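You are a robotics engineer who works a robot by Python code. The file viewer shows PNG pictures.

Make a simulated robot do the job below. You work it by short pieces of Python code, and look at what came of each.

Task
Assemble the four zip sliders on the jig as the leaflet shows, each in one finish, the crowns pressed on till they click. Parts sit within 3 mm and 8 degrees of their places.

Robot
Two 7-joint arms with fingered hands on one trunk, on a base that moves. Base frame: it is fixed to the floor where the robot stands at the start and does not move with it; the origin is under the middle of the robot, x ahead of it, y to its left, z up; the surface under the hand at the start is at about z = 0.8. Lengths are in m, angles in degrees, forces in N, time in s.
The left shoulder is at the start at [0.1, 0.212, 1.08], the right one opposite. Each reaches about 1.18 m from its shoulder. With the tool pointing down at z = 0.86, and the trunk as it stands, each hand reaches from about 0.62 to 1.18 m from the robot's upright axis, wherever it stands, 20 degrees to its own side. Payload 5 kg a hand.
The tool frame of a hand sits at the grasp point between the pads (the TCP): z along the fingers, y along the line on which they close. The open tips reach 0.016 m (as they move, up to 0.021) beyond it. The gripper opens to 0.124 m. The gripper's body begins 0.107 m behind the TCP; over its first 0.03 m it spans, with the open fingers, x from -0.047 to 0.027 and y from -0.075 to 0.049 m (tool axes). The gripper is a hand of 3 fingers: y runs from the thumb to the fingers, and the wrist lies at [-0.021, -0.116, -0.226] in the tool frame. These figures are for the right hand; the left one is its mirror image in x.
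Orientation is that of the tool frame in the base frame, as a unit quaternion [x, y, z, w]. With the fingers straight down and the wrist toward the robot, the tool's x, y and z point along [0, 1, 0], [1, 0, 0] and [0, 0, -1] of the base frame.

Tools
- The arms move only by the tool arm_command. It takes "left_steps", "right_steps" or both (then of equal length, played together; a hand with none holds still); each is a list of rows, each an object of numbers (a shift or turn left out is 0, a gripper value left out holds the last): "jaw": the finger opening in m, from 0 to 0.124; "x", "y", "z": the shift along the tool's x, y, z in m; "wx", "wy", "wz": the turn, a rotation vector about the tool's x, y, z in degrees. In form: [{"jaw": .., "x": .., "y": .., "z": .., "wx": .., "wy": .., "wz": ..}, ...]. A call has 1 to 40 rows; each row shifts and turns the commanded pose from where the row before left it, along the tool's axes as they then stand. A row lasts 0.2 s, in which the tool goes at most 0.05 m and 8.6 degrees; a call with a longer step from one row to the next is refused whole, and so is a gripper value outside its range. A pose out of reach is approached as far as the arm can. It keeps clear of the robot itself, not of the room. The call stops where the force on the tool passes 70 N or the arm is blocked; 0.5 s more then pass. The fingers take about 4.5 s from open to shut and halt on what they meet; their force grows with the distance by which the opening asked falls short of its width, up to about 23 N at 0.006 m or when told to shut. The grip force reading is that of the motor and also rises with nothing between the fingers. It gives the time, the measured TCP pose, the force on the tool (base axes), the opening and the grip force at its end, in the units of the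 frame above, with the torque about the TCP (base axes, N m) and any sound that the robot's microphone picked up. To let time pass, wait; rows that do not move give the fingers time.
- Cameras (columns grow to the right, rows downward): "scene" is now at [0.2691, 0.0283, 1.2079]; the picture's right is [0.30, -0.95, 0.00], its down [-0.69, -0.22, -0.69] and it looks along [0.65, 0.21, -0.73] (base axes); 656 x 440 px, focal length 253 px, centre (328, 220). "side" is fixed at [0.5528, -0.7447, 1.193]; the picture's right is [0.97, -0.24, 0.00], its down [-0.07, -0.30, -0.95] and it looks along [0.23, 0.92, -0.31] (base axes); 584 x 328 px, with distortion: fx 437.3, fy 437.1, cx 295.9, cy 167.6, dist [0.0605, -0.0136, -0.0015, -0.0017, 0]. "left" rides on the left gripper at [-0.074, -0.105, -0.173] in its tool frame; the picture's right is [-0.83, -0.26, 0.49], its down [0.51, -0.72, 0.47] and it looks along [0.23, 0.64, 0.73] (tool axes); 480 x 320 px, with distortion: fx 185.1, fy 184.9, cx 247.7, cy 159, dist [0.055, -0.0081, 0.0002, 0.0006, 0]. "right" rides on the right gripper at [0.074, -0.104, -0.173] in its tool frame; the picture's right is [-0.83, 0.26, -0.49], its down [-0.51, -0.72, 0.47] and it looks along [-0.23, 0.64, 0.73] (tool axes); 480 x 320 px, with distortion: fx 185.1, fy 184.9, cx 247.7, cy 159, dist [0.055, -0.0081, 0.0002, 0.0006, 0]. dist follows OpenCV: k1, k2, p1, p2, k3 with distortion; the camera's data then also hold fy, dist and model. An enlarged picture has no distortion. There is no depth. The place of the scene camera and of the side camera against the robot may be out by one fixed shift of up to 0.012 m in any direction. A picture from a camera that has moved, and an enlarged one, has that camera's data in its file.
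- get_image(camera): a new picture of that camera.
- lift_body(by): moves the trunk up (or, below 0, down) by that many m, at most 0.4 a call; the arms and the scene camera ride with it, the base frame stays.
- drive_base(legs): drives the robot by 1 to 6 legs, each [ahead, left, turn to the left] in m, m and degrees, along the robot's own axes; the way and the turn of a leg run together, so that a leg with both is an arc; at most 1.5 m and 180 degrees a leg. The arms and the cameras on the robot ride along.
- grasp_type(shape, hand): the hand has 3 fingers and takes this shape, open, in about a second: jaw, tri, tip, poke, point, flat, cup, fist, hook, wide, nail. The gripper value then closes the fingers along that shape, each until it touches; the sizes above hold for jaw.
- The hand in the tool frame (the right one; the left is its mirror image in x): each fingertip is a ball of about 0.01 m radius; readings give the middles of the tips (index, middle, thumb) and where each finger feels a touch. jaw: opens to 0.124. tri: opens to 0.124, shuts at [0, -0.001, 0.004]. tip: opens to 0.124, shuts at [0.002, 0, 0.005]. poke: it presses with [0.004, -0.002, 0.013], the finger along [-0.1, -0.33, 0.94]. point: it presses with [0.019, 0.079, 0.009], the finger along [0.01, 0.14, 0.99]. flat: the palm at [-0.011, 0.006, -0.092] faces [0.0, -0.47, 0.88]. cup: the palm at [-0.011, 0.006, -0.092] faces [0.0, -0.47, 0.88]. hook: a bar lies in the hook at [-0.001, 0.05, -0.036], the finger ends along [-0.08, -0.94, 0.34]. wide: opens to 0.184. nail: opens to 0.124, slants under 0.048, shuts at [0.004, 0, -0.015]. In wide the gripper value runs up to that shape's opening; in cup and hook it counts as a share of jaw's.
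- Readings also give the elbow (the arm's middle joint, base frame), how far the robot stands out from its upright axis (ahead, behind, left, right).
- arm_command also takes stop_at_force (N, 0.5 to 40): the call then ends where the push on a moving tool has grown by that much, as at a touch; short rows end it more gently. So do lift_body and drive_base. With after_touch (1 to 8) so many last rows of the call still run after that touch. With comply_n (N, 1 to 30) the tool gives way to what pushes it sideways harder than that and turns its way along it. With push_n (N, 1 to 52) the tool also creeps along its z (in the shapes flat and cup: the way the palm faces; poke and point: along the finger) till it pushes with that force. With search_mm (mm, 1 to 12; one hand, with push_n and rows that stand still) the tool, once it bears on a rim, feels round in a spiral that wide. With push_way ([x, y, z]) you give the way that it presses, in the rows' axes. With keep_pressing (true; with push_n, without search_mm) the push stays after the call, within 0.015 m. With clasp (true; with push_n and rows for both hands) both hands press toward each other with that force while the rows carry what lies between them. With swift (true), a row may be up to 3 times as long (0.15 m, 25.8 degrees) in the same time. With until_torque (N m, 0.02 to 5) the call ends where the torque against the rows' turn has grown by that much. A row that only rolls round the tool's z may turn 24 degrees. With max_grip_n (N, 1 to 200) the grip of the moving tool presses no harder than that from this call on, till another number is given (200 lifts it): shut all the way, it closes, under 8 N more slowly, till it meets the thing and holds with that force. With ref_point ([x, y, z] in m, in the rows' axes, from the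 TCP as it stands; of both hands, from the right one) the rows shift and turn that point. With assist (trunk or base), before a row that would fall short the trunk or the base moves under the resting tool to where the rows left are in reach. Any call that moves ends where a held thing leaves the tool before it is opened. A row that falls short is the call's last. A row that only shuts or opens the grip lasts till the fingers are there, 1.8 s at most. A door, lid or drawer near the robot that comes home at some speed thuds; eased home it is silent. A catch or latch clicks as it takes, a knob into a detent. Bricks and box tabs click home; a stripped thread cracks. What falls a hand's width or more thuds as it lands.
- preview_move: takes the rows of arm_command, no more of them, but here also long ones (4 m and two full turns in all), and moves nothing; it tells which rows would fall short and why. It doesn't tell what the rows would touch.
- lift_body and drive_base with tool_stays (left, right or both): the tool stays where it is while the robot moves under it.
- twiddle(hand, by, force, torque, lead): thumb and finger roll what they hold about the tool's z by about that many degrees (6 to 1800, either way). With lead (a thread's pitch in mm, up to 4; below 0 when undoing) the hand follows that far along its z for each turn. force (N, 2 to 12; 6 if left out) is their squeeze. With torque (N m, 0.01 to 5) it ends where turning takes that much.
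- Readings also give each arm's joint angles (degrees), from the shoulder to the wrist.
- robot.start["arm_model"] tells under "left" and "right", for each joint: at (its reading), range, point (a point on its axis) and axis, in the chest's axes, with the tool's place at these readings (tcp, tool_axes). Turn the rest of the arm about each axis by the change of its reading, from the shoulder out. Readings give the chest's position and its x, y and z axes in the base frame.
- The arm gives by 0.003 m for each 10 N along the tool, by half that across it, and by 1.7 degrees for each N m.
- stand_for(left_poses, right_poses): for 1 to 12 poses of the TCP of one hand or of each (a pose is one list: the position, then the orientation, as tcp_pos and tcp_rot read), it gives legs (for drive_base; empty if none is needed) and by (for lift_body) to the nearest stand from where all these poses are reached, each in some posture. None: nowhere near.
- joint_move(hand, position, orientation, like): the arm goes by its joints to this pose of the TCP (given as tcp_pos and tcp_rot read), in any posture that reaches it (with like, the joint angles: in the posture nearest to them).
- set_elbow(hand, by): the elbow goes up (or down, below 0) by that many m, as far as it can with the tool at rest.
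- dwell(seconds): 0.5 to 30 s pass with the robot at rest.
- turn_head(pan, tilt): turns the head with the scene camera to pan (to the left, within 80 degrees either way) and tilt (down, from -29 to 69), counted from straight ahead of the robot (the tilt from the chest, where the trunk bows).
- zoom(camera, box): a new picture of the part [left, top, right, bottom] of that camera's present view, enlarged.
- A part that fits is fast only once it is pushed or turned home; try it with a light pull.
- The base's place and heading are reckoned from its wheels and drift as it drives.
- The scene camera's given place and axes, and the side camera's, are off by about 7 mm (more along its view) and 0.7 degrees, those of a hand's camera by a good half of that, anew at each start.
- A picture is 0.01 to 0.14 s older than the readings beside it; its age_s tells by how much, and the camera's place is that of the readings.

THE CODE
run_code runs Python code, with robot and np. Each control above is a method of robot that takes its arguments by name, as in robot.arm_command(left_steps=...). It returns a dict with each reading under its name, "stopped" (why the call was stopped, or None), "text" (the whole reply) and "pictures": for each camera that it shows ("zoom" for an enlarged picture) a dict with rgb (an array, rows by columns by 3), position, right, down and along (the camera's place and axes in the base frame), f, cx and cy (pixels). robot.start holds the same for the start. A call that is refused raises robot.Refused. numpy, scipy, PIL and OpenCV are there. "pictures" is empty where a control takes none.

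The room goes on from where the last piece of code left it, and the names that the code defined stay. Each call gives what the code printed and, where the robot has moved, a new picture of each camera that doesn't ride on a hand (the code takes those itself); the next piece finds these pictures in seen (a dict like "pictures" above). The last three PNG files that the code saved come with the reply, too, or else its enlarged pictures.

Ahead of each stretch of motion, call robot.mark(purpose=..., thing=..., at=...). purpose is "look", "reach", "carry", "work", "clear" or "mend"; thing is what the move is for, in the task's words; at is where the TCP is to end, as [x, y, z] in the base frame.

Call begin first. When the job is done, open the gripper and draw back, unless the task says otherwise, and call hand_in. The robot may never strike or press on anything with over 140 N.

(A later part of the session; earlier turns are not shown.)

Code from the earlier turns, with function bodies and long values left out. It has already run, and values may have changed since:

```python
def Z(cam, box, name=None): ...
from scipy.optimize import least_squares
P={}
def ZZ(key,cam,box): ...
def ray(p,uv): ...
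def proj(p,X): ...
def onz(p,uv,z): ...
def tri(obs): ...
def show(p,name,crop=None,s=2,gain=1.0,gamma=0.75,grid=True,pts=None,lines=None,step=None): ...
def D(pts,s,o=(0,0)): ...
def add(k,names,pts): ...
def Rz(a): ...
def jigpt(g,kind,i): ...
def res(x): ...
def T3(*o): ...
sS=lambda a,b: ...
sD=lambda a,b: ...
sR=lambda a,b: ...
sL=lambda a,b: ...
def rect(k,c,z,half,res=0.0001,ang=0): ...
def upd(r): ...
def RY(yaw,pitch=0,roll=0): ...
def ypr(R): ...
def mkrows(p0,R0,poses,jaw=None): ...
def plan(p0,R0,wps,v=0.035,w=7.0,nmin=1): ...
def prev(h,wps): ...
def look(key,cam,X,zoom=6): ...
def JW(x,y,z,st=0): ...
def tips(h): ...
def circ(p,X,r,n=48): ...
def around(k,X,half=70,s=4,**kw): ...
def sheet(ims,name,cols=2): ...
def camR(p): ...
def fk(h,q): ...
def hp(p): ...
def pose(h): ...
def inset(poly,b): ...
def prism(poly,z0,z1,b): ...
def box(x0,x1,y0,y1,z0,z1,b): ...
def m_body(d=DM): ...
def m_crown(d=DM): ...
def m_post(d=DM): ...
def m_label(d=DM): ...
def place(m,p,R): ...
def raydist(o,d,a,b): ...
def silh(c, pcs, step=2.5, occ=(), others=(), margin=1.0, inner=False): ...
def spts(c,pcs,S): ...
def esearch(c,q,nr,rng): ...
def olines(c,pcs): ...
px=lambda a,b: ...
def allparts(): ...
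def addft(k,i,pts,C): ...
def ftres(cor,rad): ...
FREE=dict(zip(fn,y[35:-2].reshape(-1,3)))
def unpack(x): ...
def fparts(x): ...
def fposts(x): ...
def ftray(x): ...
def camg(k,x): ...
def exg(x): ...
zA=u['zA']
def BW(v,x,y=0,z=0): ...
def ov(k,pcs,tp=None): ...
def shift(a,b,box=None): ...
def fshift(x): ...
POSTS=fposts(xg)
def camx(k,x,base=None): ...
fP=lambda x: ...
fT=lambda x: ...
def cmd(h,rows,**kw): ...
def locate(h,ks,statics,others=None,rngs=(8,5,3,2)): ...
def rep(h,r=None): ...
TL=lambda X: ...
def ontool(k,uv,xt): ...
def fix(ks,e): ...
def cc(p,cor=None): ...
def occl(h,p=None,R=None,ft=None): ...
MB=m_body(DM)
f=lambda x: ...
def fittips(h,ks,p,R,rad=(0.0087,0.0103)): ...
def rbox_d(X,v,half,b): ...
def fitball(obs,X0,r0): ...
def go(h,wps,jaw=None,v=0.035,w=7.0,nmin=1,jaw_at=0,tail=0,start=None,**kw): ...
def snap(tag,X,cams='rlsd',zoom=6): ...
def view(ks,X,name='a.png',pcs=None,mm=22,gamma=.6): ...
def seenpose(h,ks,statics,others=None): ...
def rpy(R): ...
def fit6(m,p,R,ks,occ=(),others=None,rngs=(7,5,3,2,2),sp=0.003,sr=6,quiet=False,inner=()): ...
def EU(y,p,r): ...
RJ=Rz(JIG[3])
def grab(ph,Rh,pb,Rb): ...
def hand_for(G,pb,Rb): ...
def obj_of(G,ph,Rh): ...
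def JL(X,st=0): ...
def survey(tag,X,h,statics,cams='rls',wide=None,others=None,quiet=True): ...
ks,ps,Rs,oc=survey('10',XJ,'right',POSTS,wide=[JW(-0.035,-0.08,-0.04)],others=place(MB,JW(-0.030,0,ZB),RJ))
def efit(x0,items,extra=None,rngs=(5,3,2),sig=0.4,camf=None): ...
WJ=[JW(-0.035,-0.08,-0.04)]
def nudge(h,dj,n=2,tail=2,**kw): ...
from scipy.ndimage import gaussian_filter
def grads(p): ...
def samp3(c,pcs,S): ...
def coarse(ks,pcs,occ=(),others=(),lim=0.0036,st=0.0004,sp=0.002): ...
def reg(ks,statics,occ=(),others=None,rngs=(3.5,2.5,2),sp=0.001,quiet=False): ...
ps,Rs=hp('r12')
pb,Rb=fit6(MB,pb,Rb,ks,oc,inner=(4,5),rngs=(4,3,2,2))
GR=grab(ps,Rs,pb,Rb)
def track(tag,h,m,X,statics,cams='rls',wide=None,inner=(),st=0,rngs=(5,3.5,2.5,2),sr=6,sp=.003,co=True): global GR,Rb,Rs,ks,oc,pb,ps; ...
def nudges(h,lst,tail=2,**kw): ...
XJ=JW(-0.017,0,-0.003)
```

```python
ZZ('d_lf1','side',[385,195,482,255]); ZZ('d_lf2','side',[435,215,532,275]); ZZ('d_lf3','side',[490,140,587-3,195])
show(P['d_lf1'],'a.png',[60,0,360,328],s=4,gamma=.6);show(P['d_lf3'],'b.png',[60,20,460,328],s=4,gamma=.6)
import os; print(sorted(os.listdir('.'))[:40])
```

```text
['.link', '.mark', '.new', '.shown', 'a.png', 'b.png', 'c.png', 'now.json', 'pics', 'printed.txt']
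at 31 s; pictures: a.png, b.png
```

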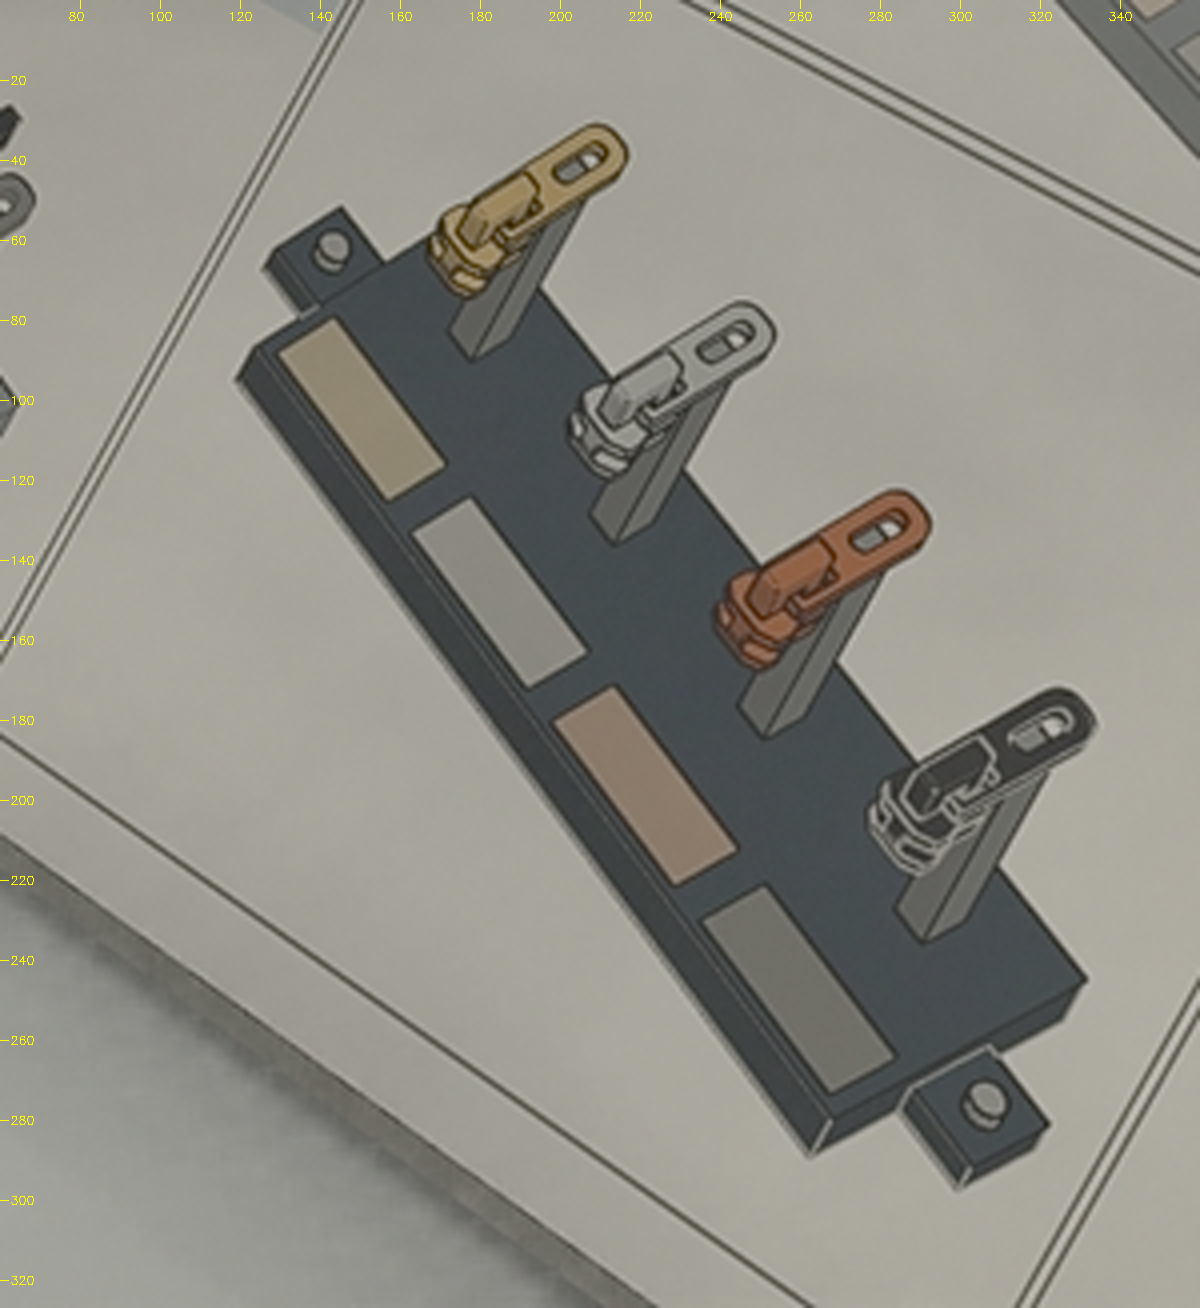

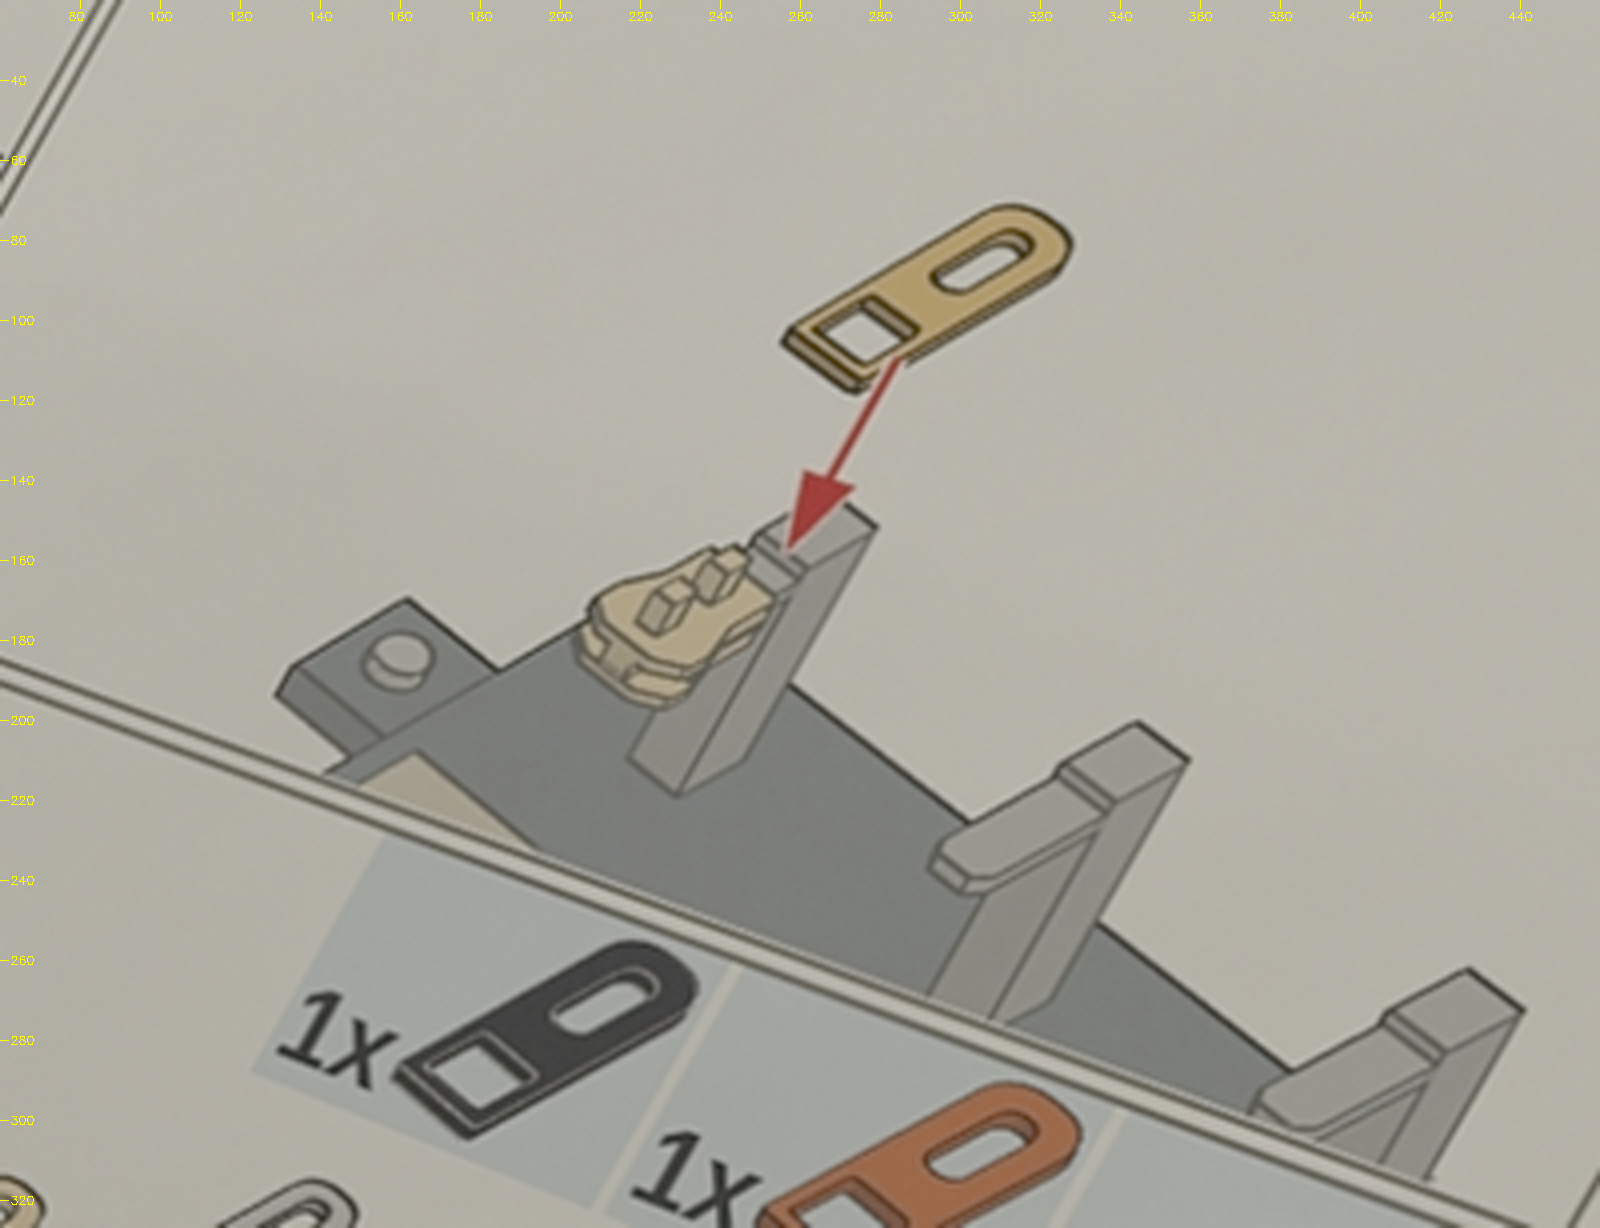

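```python
r=nudges('right',[(0.9,0,0)]*4,tail=3,stop_at_force=6)
track('15','right',MB,XJ,POSTS,wide=WJ,inner=(4,5)); print('mouth',JL(pb+Rb@[0,0,.00385]))
view(ks,XJ,mm=24)
```

```text
right t 32.1 stop None p [0.7433 0.1121 0.8446] ypr [95.15 -0.7  -2.87] F [-0.2, -0.3, -0.2] gap 0.006 grip 3.5 
  tips [[0.0063, 0.0115, -0.0141], [-0.0131, -0.0042, -0.0646], [0.0028, -0.0154, -0.0162]] q [106.3, 22.3, -63.2, 90.0, 92.3, -74.3, -34.9]
  extra {'right_mean force': [-0.9, -0.09, -0.39], 'right_touch': [[0.0049, 0.0055, -0.0056], None, [0.0052, -0.0091, -0.0056]]}
r reg [-0.91 -1.61  0.67] [(225, 0.16), (410, 0.08)]
l reg [2.93 1.36 0.18] [(364, 0.21), (633, 0.14)]
s reg [-0.02 -0.03 -0.01] [(553, 0.09), (879, 0.08)]
seen [0.7424 0.1104 0.8453] [95.15 -0.7  -2.87]
fit [0.7393 0.1096 0.846 ] ypr [10.5  0.6 -0.2] sd [0.01 0.01 0.02] [0.2 0.1 0.1] [('r15', 120, 0.19), ('l15', 67, 0.26), ('s15', 63, 0.46), ('r15', 63, 0.62), ('l15', 24, 0.55), ('s15', 25, 0.25)]
pred [-6.51  0.36 -7.55] [-0.1  0.4  0. ] fit [-8.13  0.19 -7.59] [ 1.7  0.6 -0.2]
mouth [-8.09  0.21 -3.74]
r15 crop origin 118 30 s 2.7559055118110236
l15 crop origin 194 102 s 5.833333333333333
s15 crop origin 263 155 s 5.46875
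at 32 s; pictures: scene, side, a.png
```

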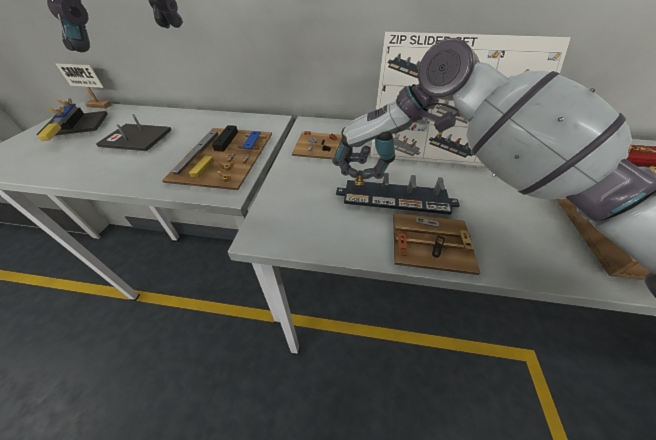

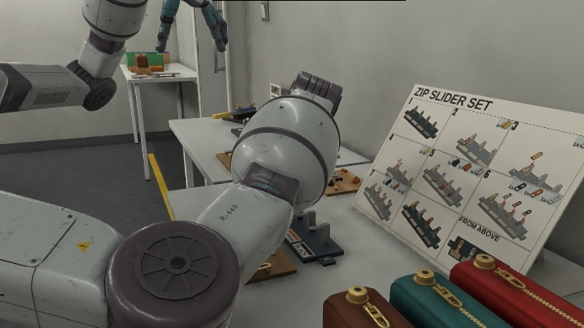

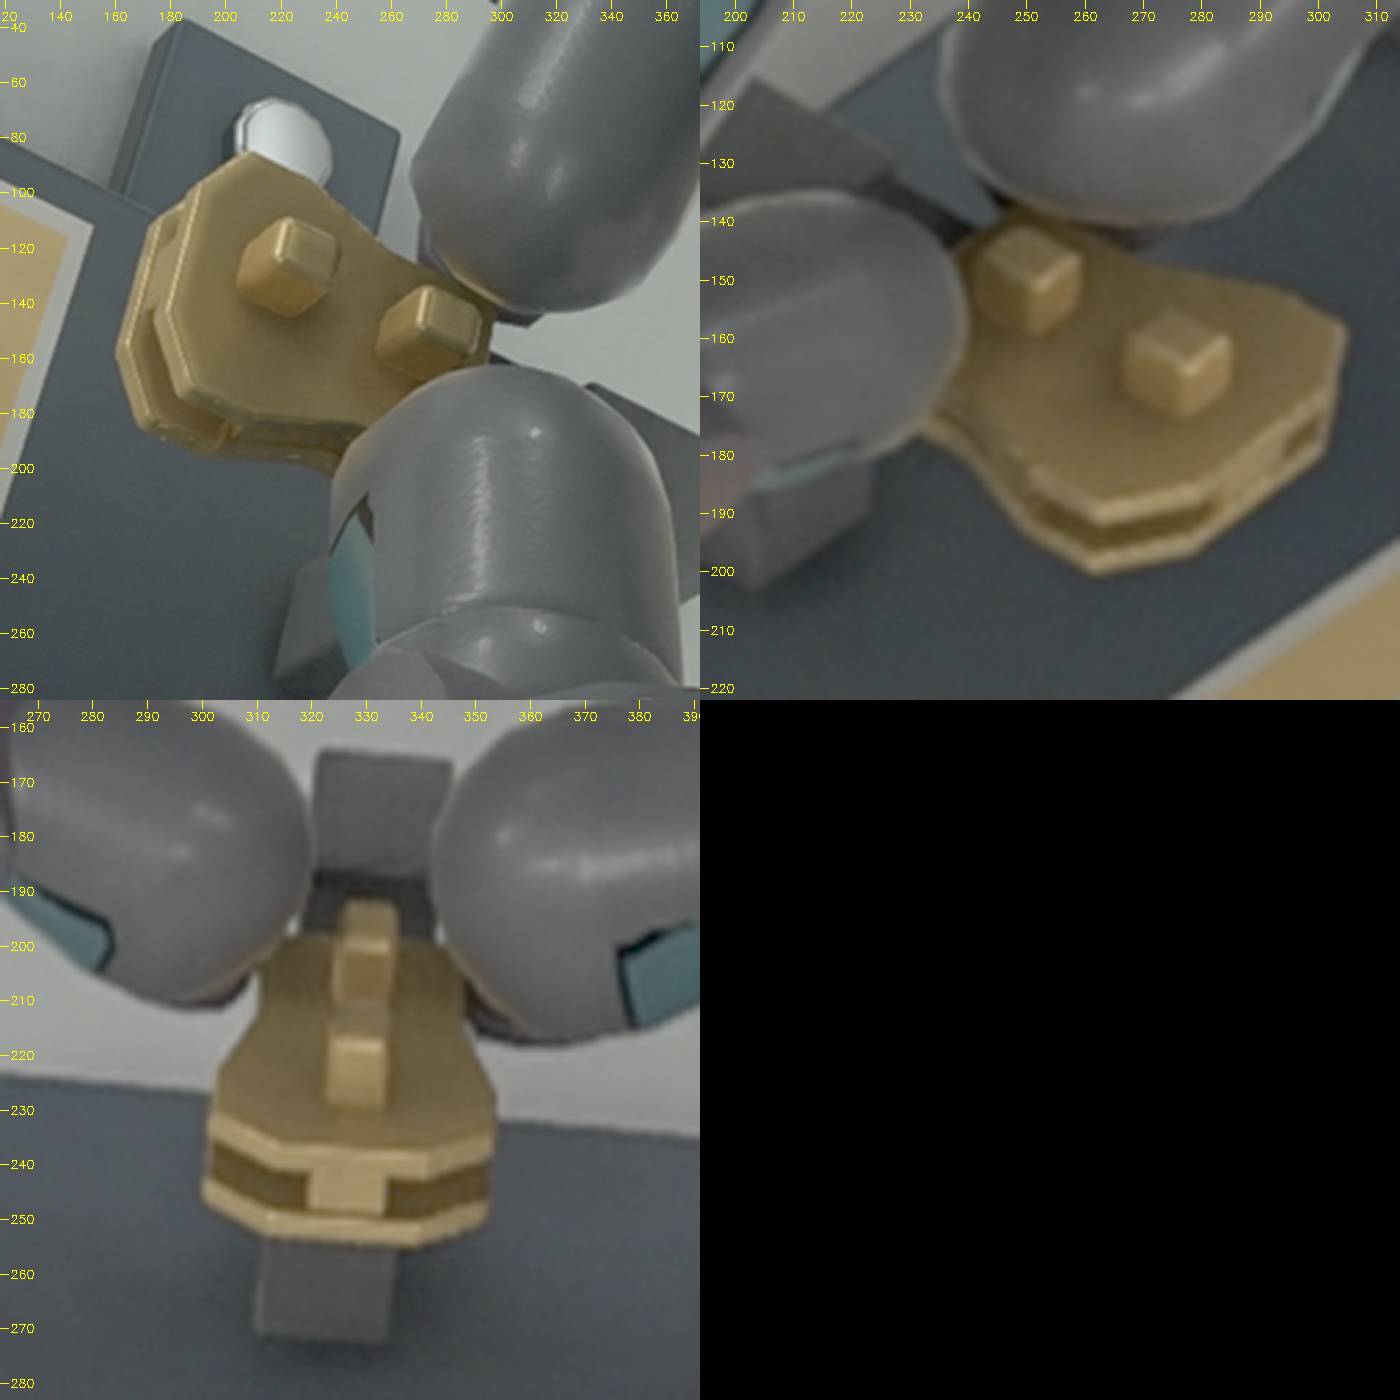

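```python
W3=np.array([(0,-5,0),(14,-5,0),(0,5,0),(0,-5,-42.3),(0,5,-42.3),(14,-5,-42.3),(0,-65,0),(14,-65,0),(14,-55,0),(0,-55,0),(-25,-57,-2.3),(-25,-63,-2.3),(0,-125,0),(14,-125,0),(14,-115,0),(0,-115,0),(-25,25,-42.3)],float)
U3=D([(803,568),(878,527),(757,533),(677,796),(628,760),(745,760),(1115,802),(1190,760),(1137,721),(1062,763),(935,851),(970,879),(1446,1053),(1525,1010),(1468,968),(1390,1010),(415,751)],4,(60,20))
def pj(h,W): H=np.r_[h,1].reshape(3,4); q=np.c_[W,np.ones(len(W))]@H.T; return q[:,:2]/q[:,2:]
A=np.linalg.lstsq(np.c_[W3,np.ones(len(W3))],U3,rcond=None)[0].T
S=least_squares(lambda h:(pj(h,W3)-U3).ravel(),np.r_[A.ravel(),0,0,0],x_scale='jac'); print(np.abs(S.fun).max())
top=np.array([(0,7),(-9,7),(-16,9.5),(-21,9.5),(-24,5),(-24,-5),(-21,-9.5),(-16,-9.5),(-9,-7),(0,-7),(0,7)])
ims=[show(P['d_lf3'],None,[195,135,285,205],s=8,gamma=.6,grid=False,lines=None if x0 is None else [pj(S.x,np.c_[top+[x0,0],np.full(len(top),-.1)])]) for x0 in(None,-6,-7,-8)]
sheet(ims,'a.png')
```

```text
0.7568546224802049
at 32 s; pictures: a.png
```

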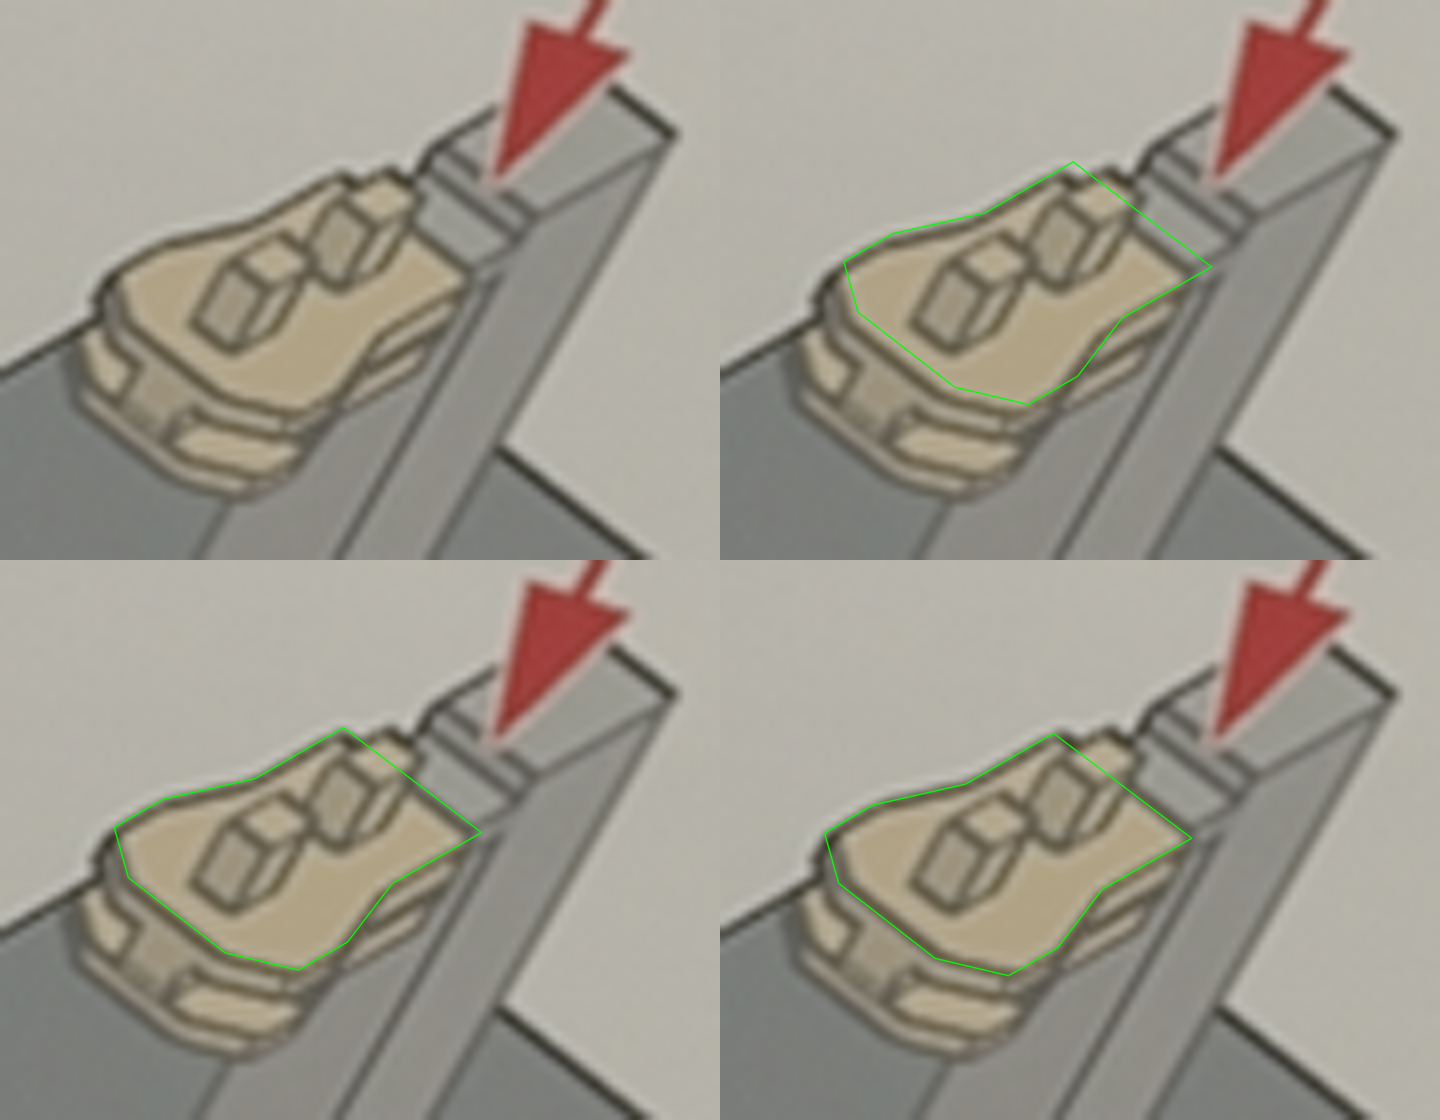

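```python
sS=lambda a,b:('s_tab',D((a,b),2)); sD=lambda a,b:('d_tab',D((a,b),2.5)); sR=lambda a,b:('r_tab',D((a,b),3))
for nm,o in {'g sqL':(sS(1002,517),sD(598,495),sR(1076,784)),'g sqR':(sS(1107,527),sD(637,552),sR(1164,794)),'s sq far':(sS(424,143),sD(953,173),sR(824,203)),'s sq near':(sS(417,201),sD(855,184),sR(765,286)),
 'k sqL':(sS(675,358),sD(641,265),sR(838,591)),'k sqR':(sS(763,391),sD(645,319),sR(906,631)),'c sqL':(sS(207,594),sD(189,183),sR(122,887)),'c sqR':(sS(308,599),sD(218,222),sR(242,892)),
 'rail near L far corner':(sS(174,383),sR(256,582)),'rail near R':(sS(1119,513),sD(677,566),sR(1198,767)),'rail far R':(sS(1071,348),sD(939,513),sR(1283,535)),'rail far L':(sS(172,249),sD(620,57),sR(388,369))}.items(): print(nm,*T3(*o))
print(FREE)
sheet([rect('r_tg',(0.645,-0.129),0.8197,0.035,0.0001,0),rect('s_tab',(0.645,-0.129),0.8197,0.035,0.0001,0),rect('r_ts',(0.685,-0.055),0.8117,0.035,0.0001,-90),rect('d_tab',(0.645,-0.129),0.8197,0.035,0.0001,0)],'a.png')
```

```text
g sqL [ 0.6254 -0.1209  0.8193] [0.57, 0.29, 0.61]
g sqR [ 0.6281 -0.1358  0.8194] [0.27, 0.43, 0.21]
s sq far [ 0.6898 -0.0304  0.8114] [0.15, 0.1, 0.08]
s sq near [ 0.675  -0.0303  0.8114] [0.16, 0.18, 0.12]
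k sqL [ 0.6387 -0.0701  0.8242] [0.22, 0.25, 0.31]
k sqR [ 0.6369 -0.0835  0.8232] [0.21, 0.15, 0.11]
c sqL [ 0.5799 -0.0052  0.8112] [0.42, 0.19, 0.49]
c sqR [ 0.5831 -0.0198  0.812 ] [0.14, 0.25, 0.16]
rail near L far corner [0.6163 0.0056 0.8166] [0.15, 0.15]
rail near R [ 0.6329 -0.1388  0.8182] [0.54, 0.45, 0.48]
rail far R [ 0.6677 -0.1338  0.8176] [0.75, 0.54, 0.35]
rail far L [0.646  0.0098 0.8165] [0.27, 0.12, 0.31]
{'AFL': array([0.971 , 0.3427, 0.8089]), 'AFR': array([0.9914, 0.1951, 0.8087]), 'ANL': array([0.8433, 0.3247, 0.8091]), 'ANR': array([0.8638, 0.1774, 0.8089]), 'BFL': array([0.6885, 0.0195, 0.8096]), 'BFR': array([ 0.7106, -0.1285,  0.8096]), 'BNL': array([0.5613, 0.0009, 0.8096]), 'BNR': array([ 0.5833, -0.1476,  0.8096])}
at 32 s; pictures: a.png
```

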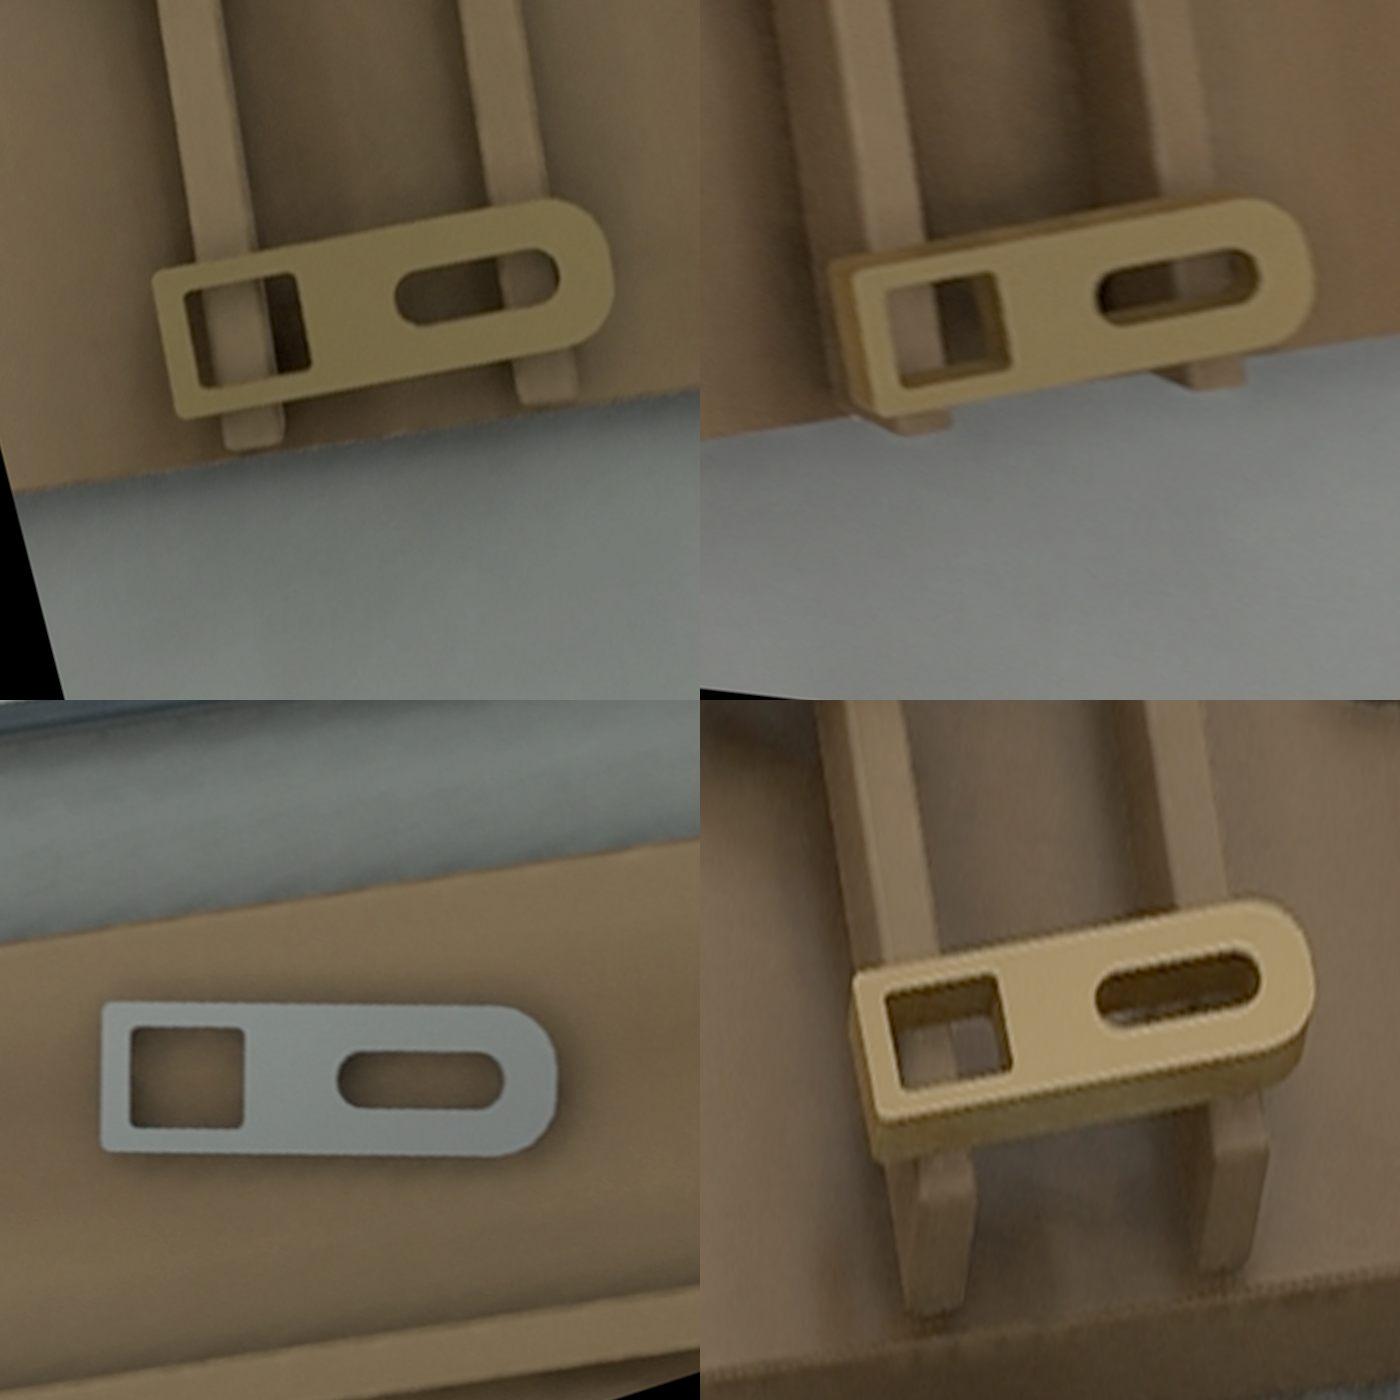

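```python
def m_tab(t=2.3,L=45.6):
    a=np.radians([0,22.5,45,67.5,90]); arc=[(L-6+6*np.sin(b),1.5+6*np.cos(b)) for b in a]
    return [prism([(0,7.5)]+arc+[(x,-y) for x,y in arc[::-1]]+[(0,-7.5)],0,t,.2)]
MT=m_tab()
TAB={}
for nm,p,R,rk in(('gold',[0.6267,-0.1284,0.817],EU(11,0,0),'r_tg'),('silver',[0.6824,-0.0303,0.809],EU(-90.6,0,0),'r_ts'),('copper',[0.582,-0.0125,0.8093],EU(11,-14.5,0),'r_tc'),('black',[0.638,-0.0768,0.8213],EU(168,15,-5),'r_tk')):
    TAB[nm]=fit6(MT,np.array(p),R,[rk,'s_tab','d_tab'],rngs=(10,8,6,4,3,2,2))
# tray B and rails
def mB(x): return place([box(-x[3]/2,x[3]/2,-x[4]/2,x[4]/2,-8,0,.8),box(x[5]-3,x[5]+3,-x[7]/2,x[7]/2,-.6,8,.6),box(x[6]-3,x[6]+3,-x[7]/2,x[7]/2,-.6,8,.6)],np.r_[x[:2],zA],Rz(x[2]))
tabs=lambda ex=():sum([place(MT,*v) for n,v in TAB.items() if n not in ex],[])
xb=efit([0.6365,-0.0645,8.7,129.5,149.5,-15,15,146],[(k,f,(),lambda x:tabs()) for k in('r_tab','s_tab','d_tab') for f in(lambda x:mB(x)[:1],lambda x:mB(x)[1:])],rngs=(6,4,3,2)); print(xb,efit.info); TRAYB=mB(xb)
show(P['s_tab'],'a.png',s=2,lines=olines(cc('s_tab'),tabs()+TRAYB));show(P['d_tab'],'b.png',s=2.5,lines=olines(cc('d_tab'),tabs()+TRAYB))
p10,R10=hp('r10')
for nm,o in {'DIP':(('s10',(237,197)),('l10',(208.5,206))),'thumbIP':(('r10',(185,298)),('l10',(397,82)))}.items():
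    a=T3(*o); print(nm,(R10.T@(a[0]-p10)*1000).round(1),a[1])
look('s15h','scene',JW(-.01,0,.03),5); show(P['s15h'],'c.png',[150,60,510,340],s=4,gamma=.55)
```

```text
fit [ 0.6264 -0.1288  0.8185] ypr [10.7  0.2 -8.7] sd [0.02 0.02 0.02] [0.1 0.1 0. ] [('r_tg', 173, 0.12), ('s_tab', 82, 1.32), ('d_tab', 116, 0.08)]
fit [ 0.6822 -0.0301  0.8104] ypr [-90.7  -0.2  -8.5] sd [0.02 0.02 0.03] [0.1 0.1 0.1] [('r_ts', 148, 0.16), ('s_tab', 121, 0.1), ('d_tab', 65, 0.28)]
fit [ 0.5817 -0.0128  0.8106] ypr [ 12.1 -14.   -9. ] sd [0.02 0.02 0.03] [0.1 0.1 0.1] [('r_tc', 217, 0.27), ('s_tab', 123, 1.03), ('d_tab', 103, 0.14)]
fit [ 0.6382 -0.0771  0.8219] ypr [171.2  15.    9.5] sd [0.02 0.02 0.03] [0.2 0.1 0.1] [('r_tk', 199, 0.56), ('s_tab', 128, 0.67), ('d_tab', 97, 0.07)]
[  0.6373  -0.065    8.6763 129.6485 149.8156 -13.0538  16.9659 145.5124] [('r_tab', 335, 0.17), ('r_tab', 399, 0.24), ('s_tab', 591, 0.2), ('s_tab', 603, 0.87), ('d_tab', 433, 0.31), ('d_tab', 330, 1.16)]
DIP [ 13.4  33.4 -18.3] [0.08, 0.08]
thumbIP [ 11.9 -39.4 -27.5] [0.36, 0.36]
at 32 s; pictures: a.png, b.png, c.png
```

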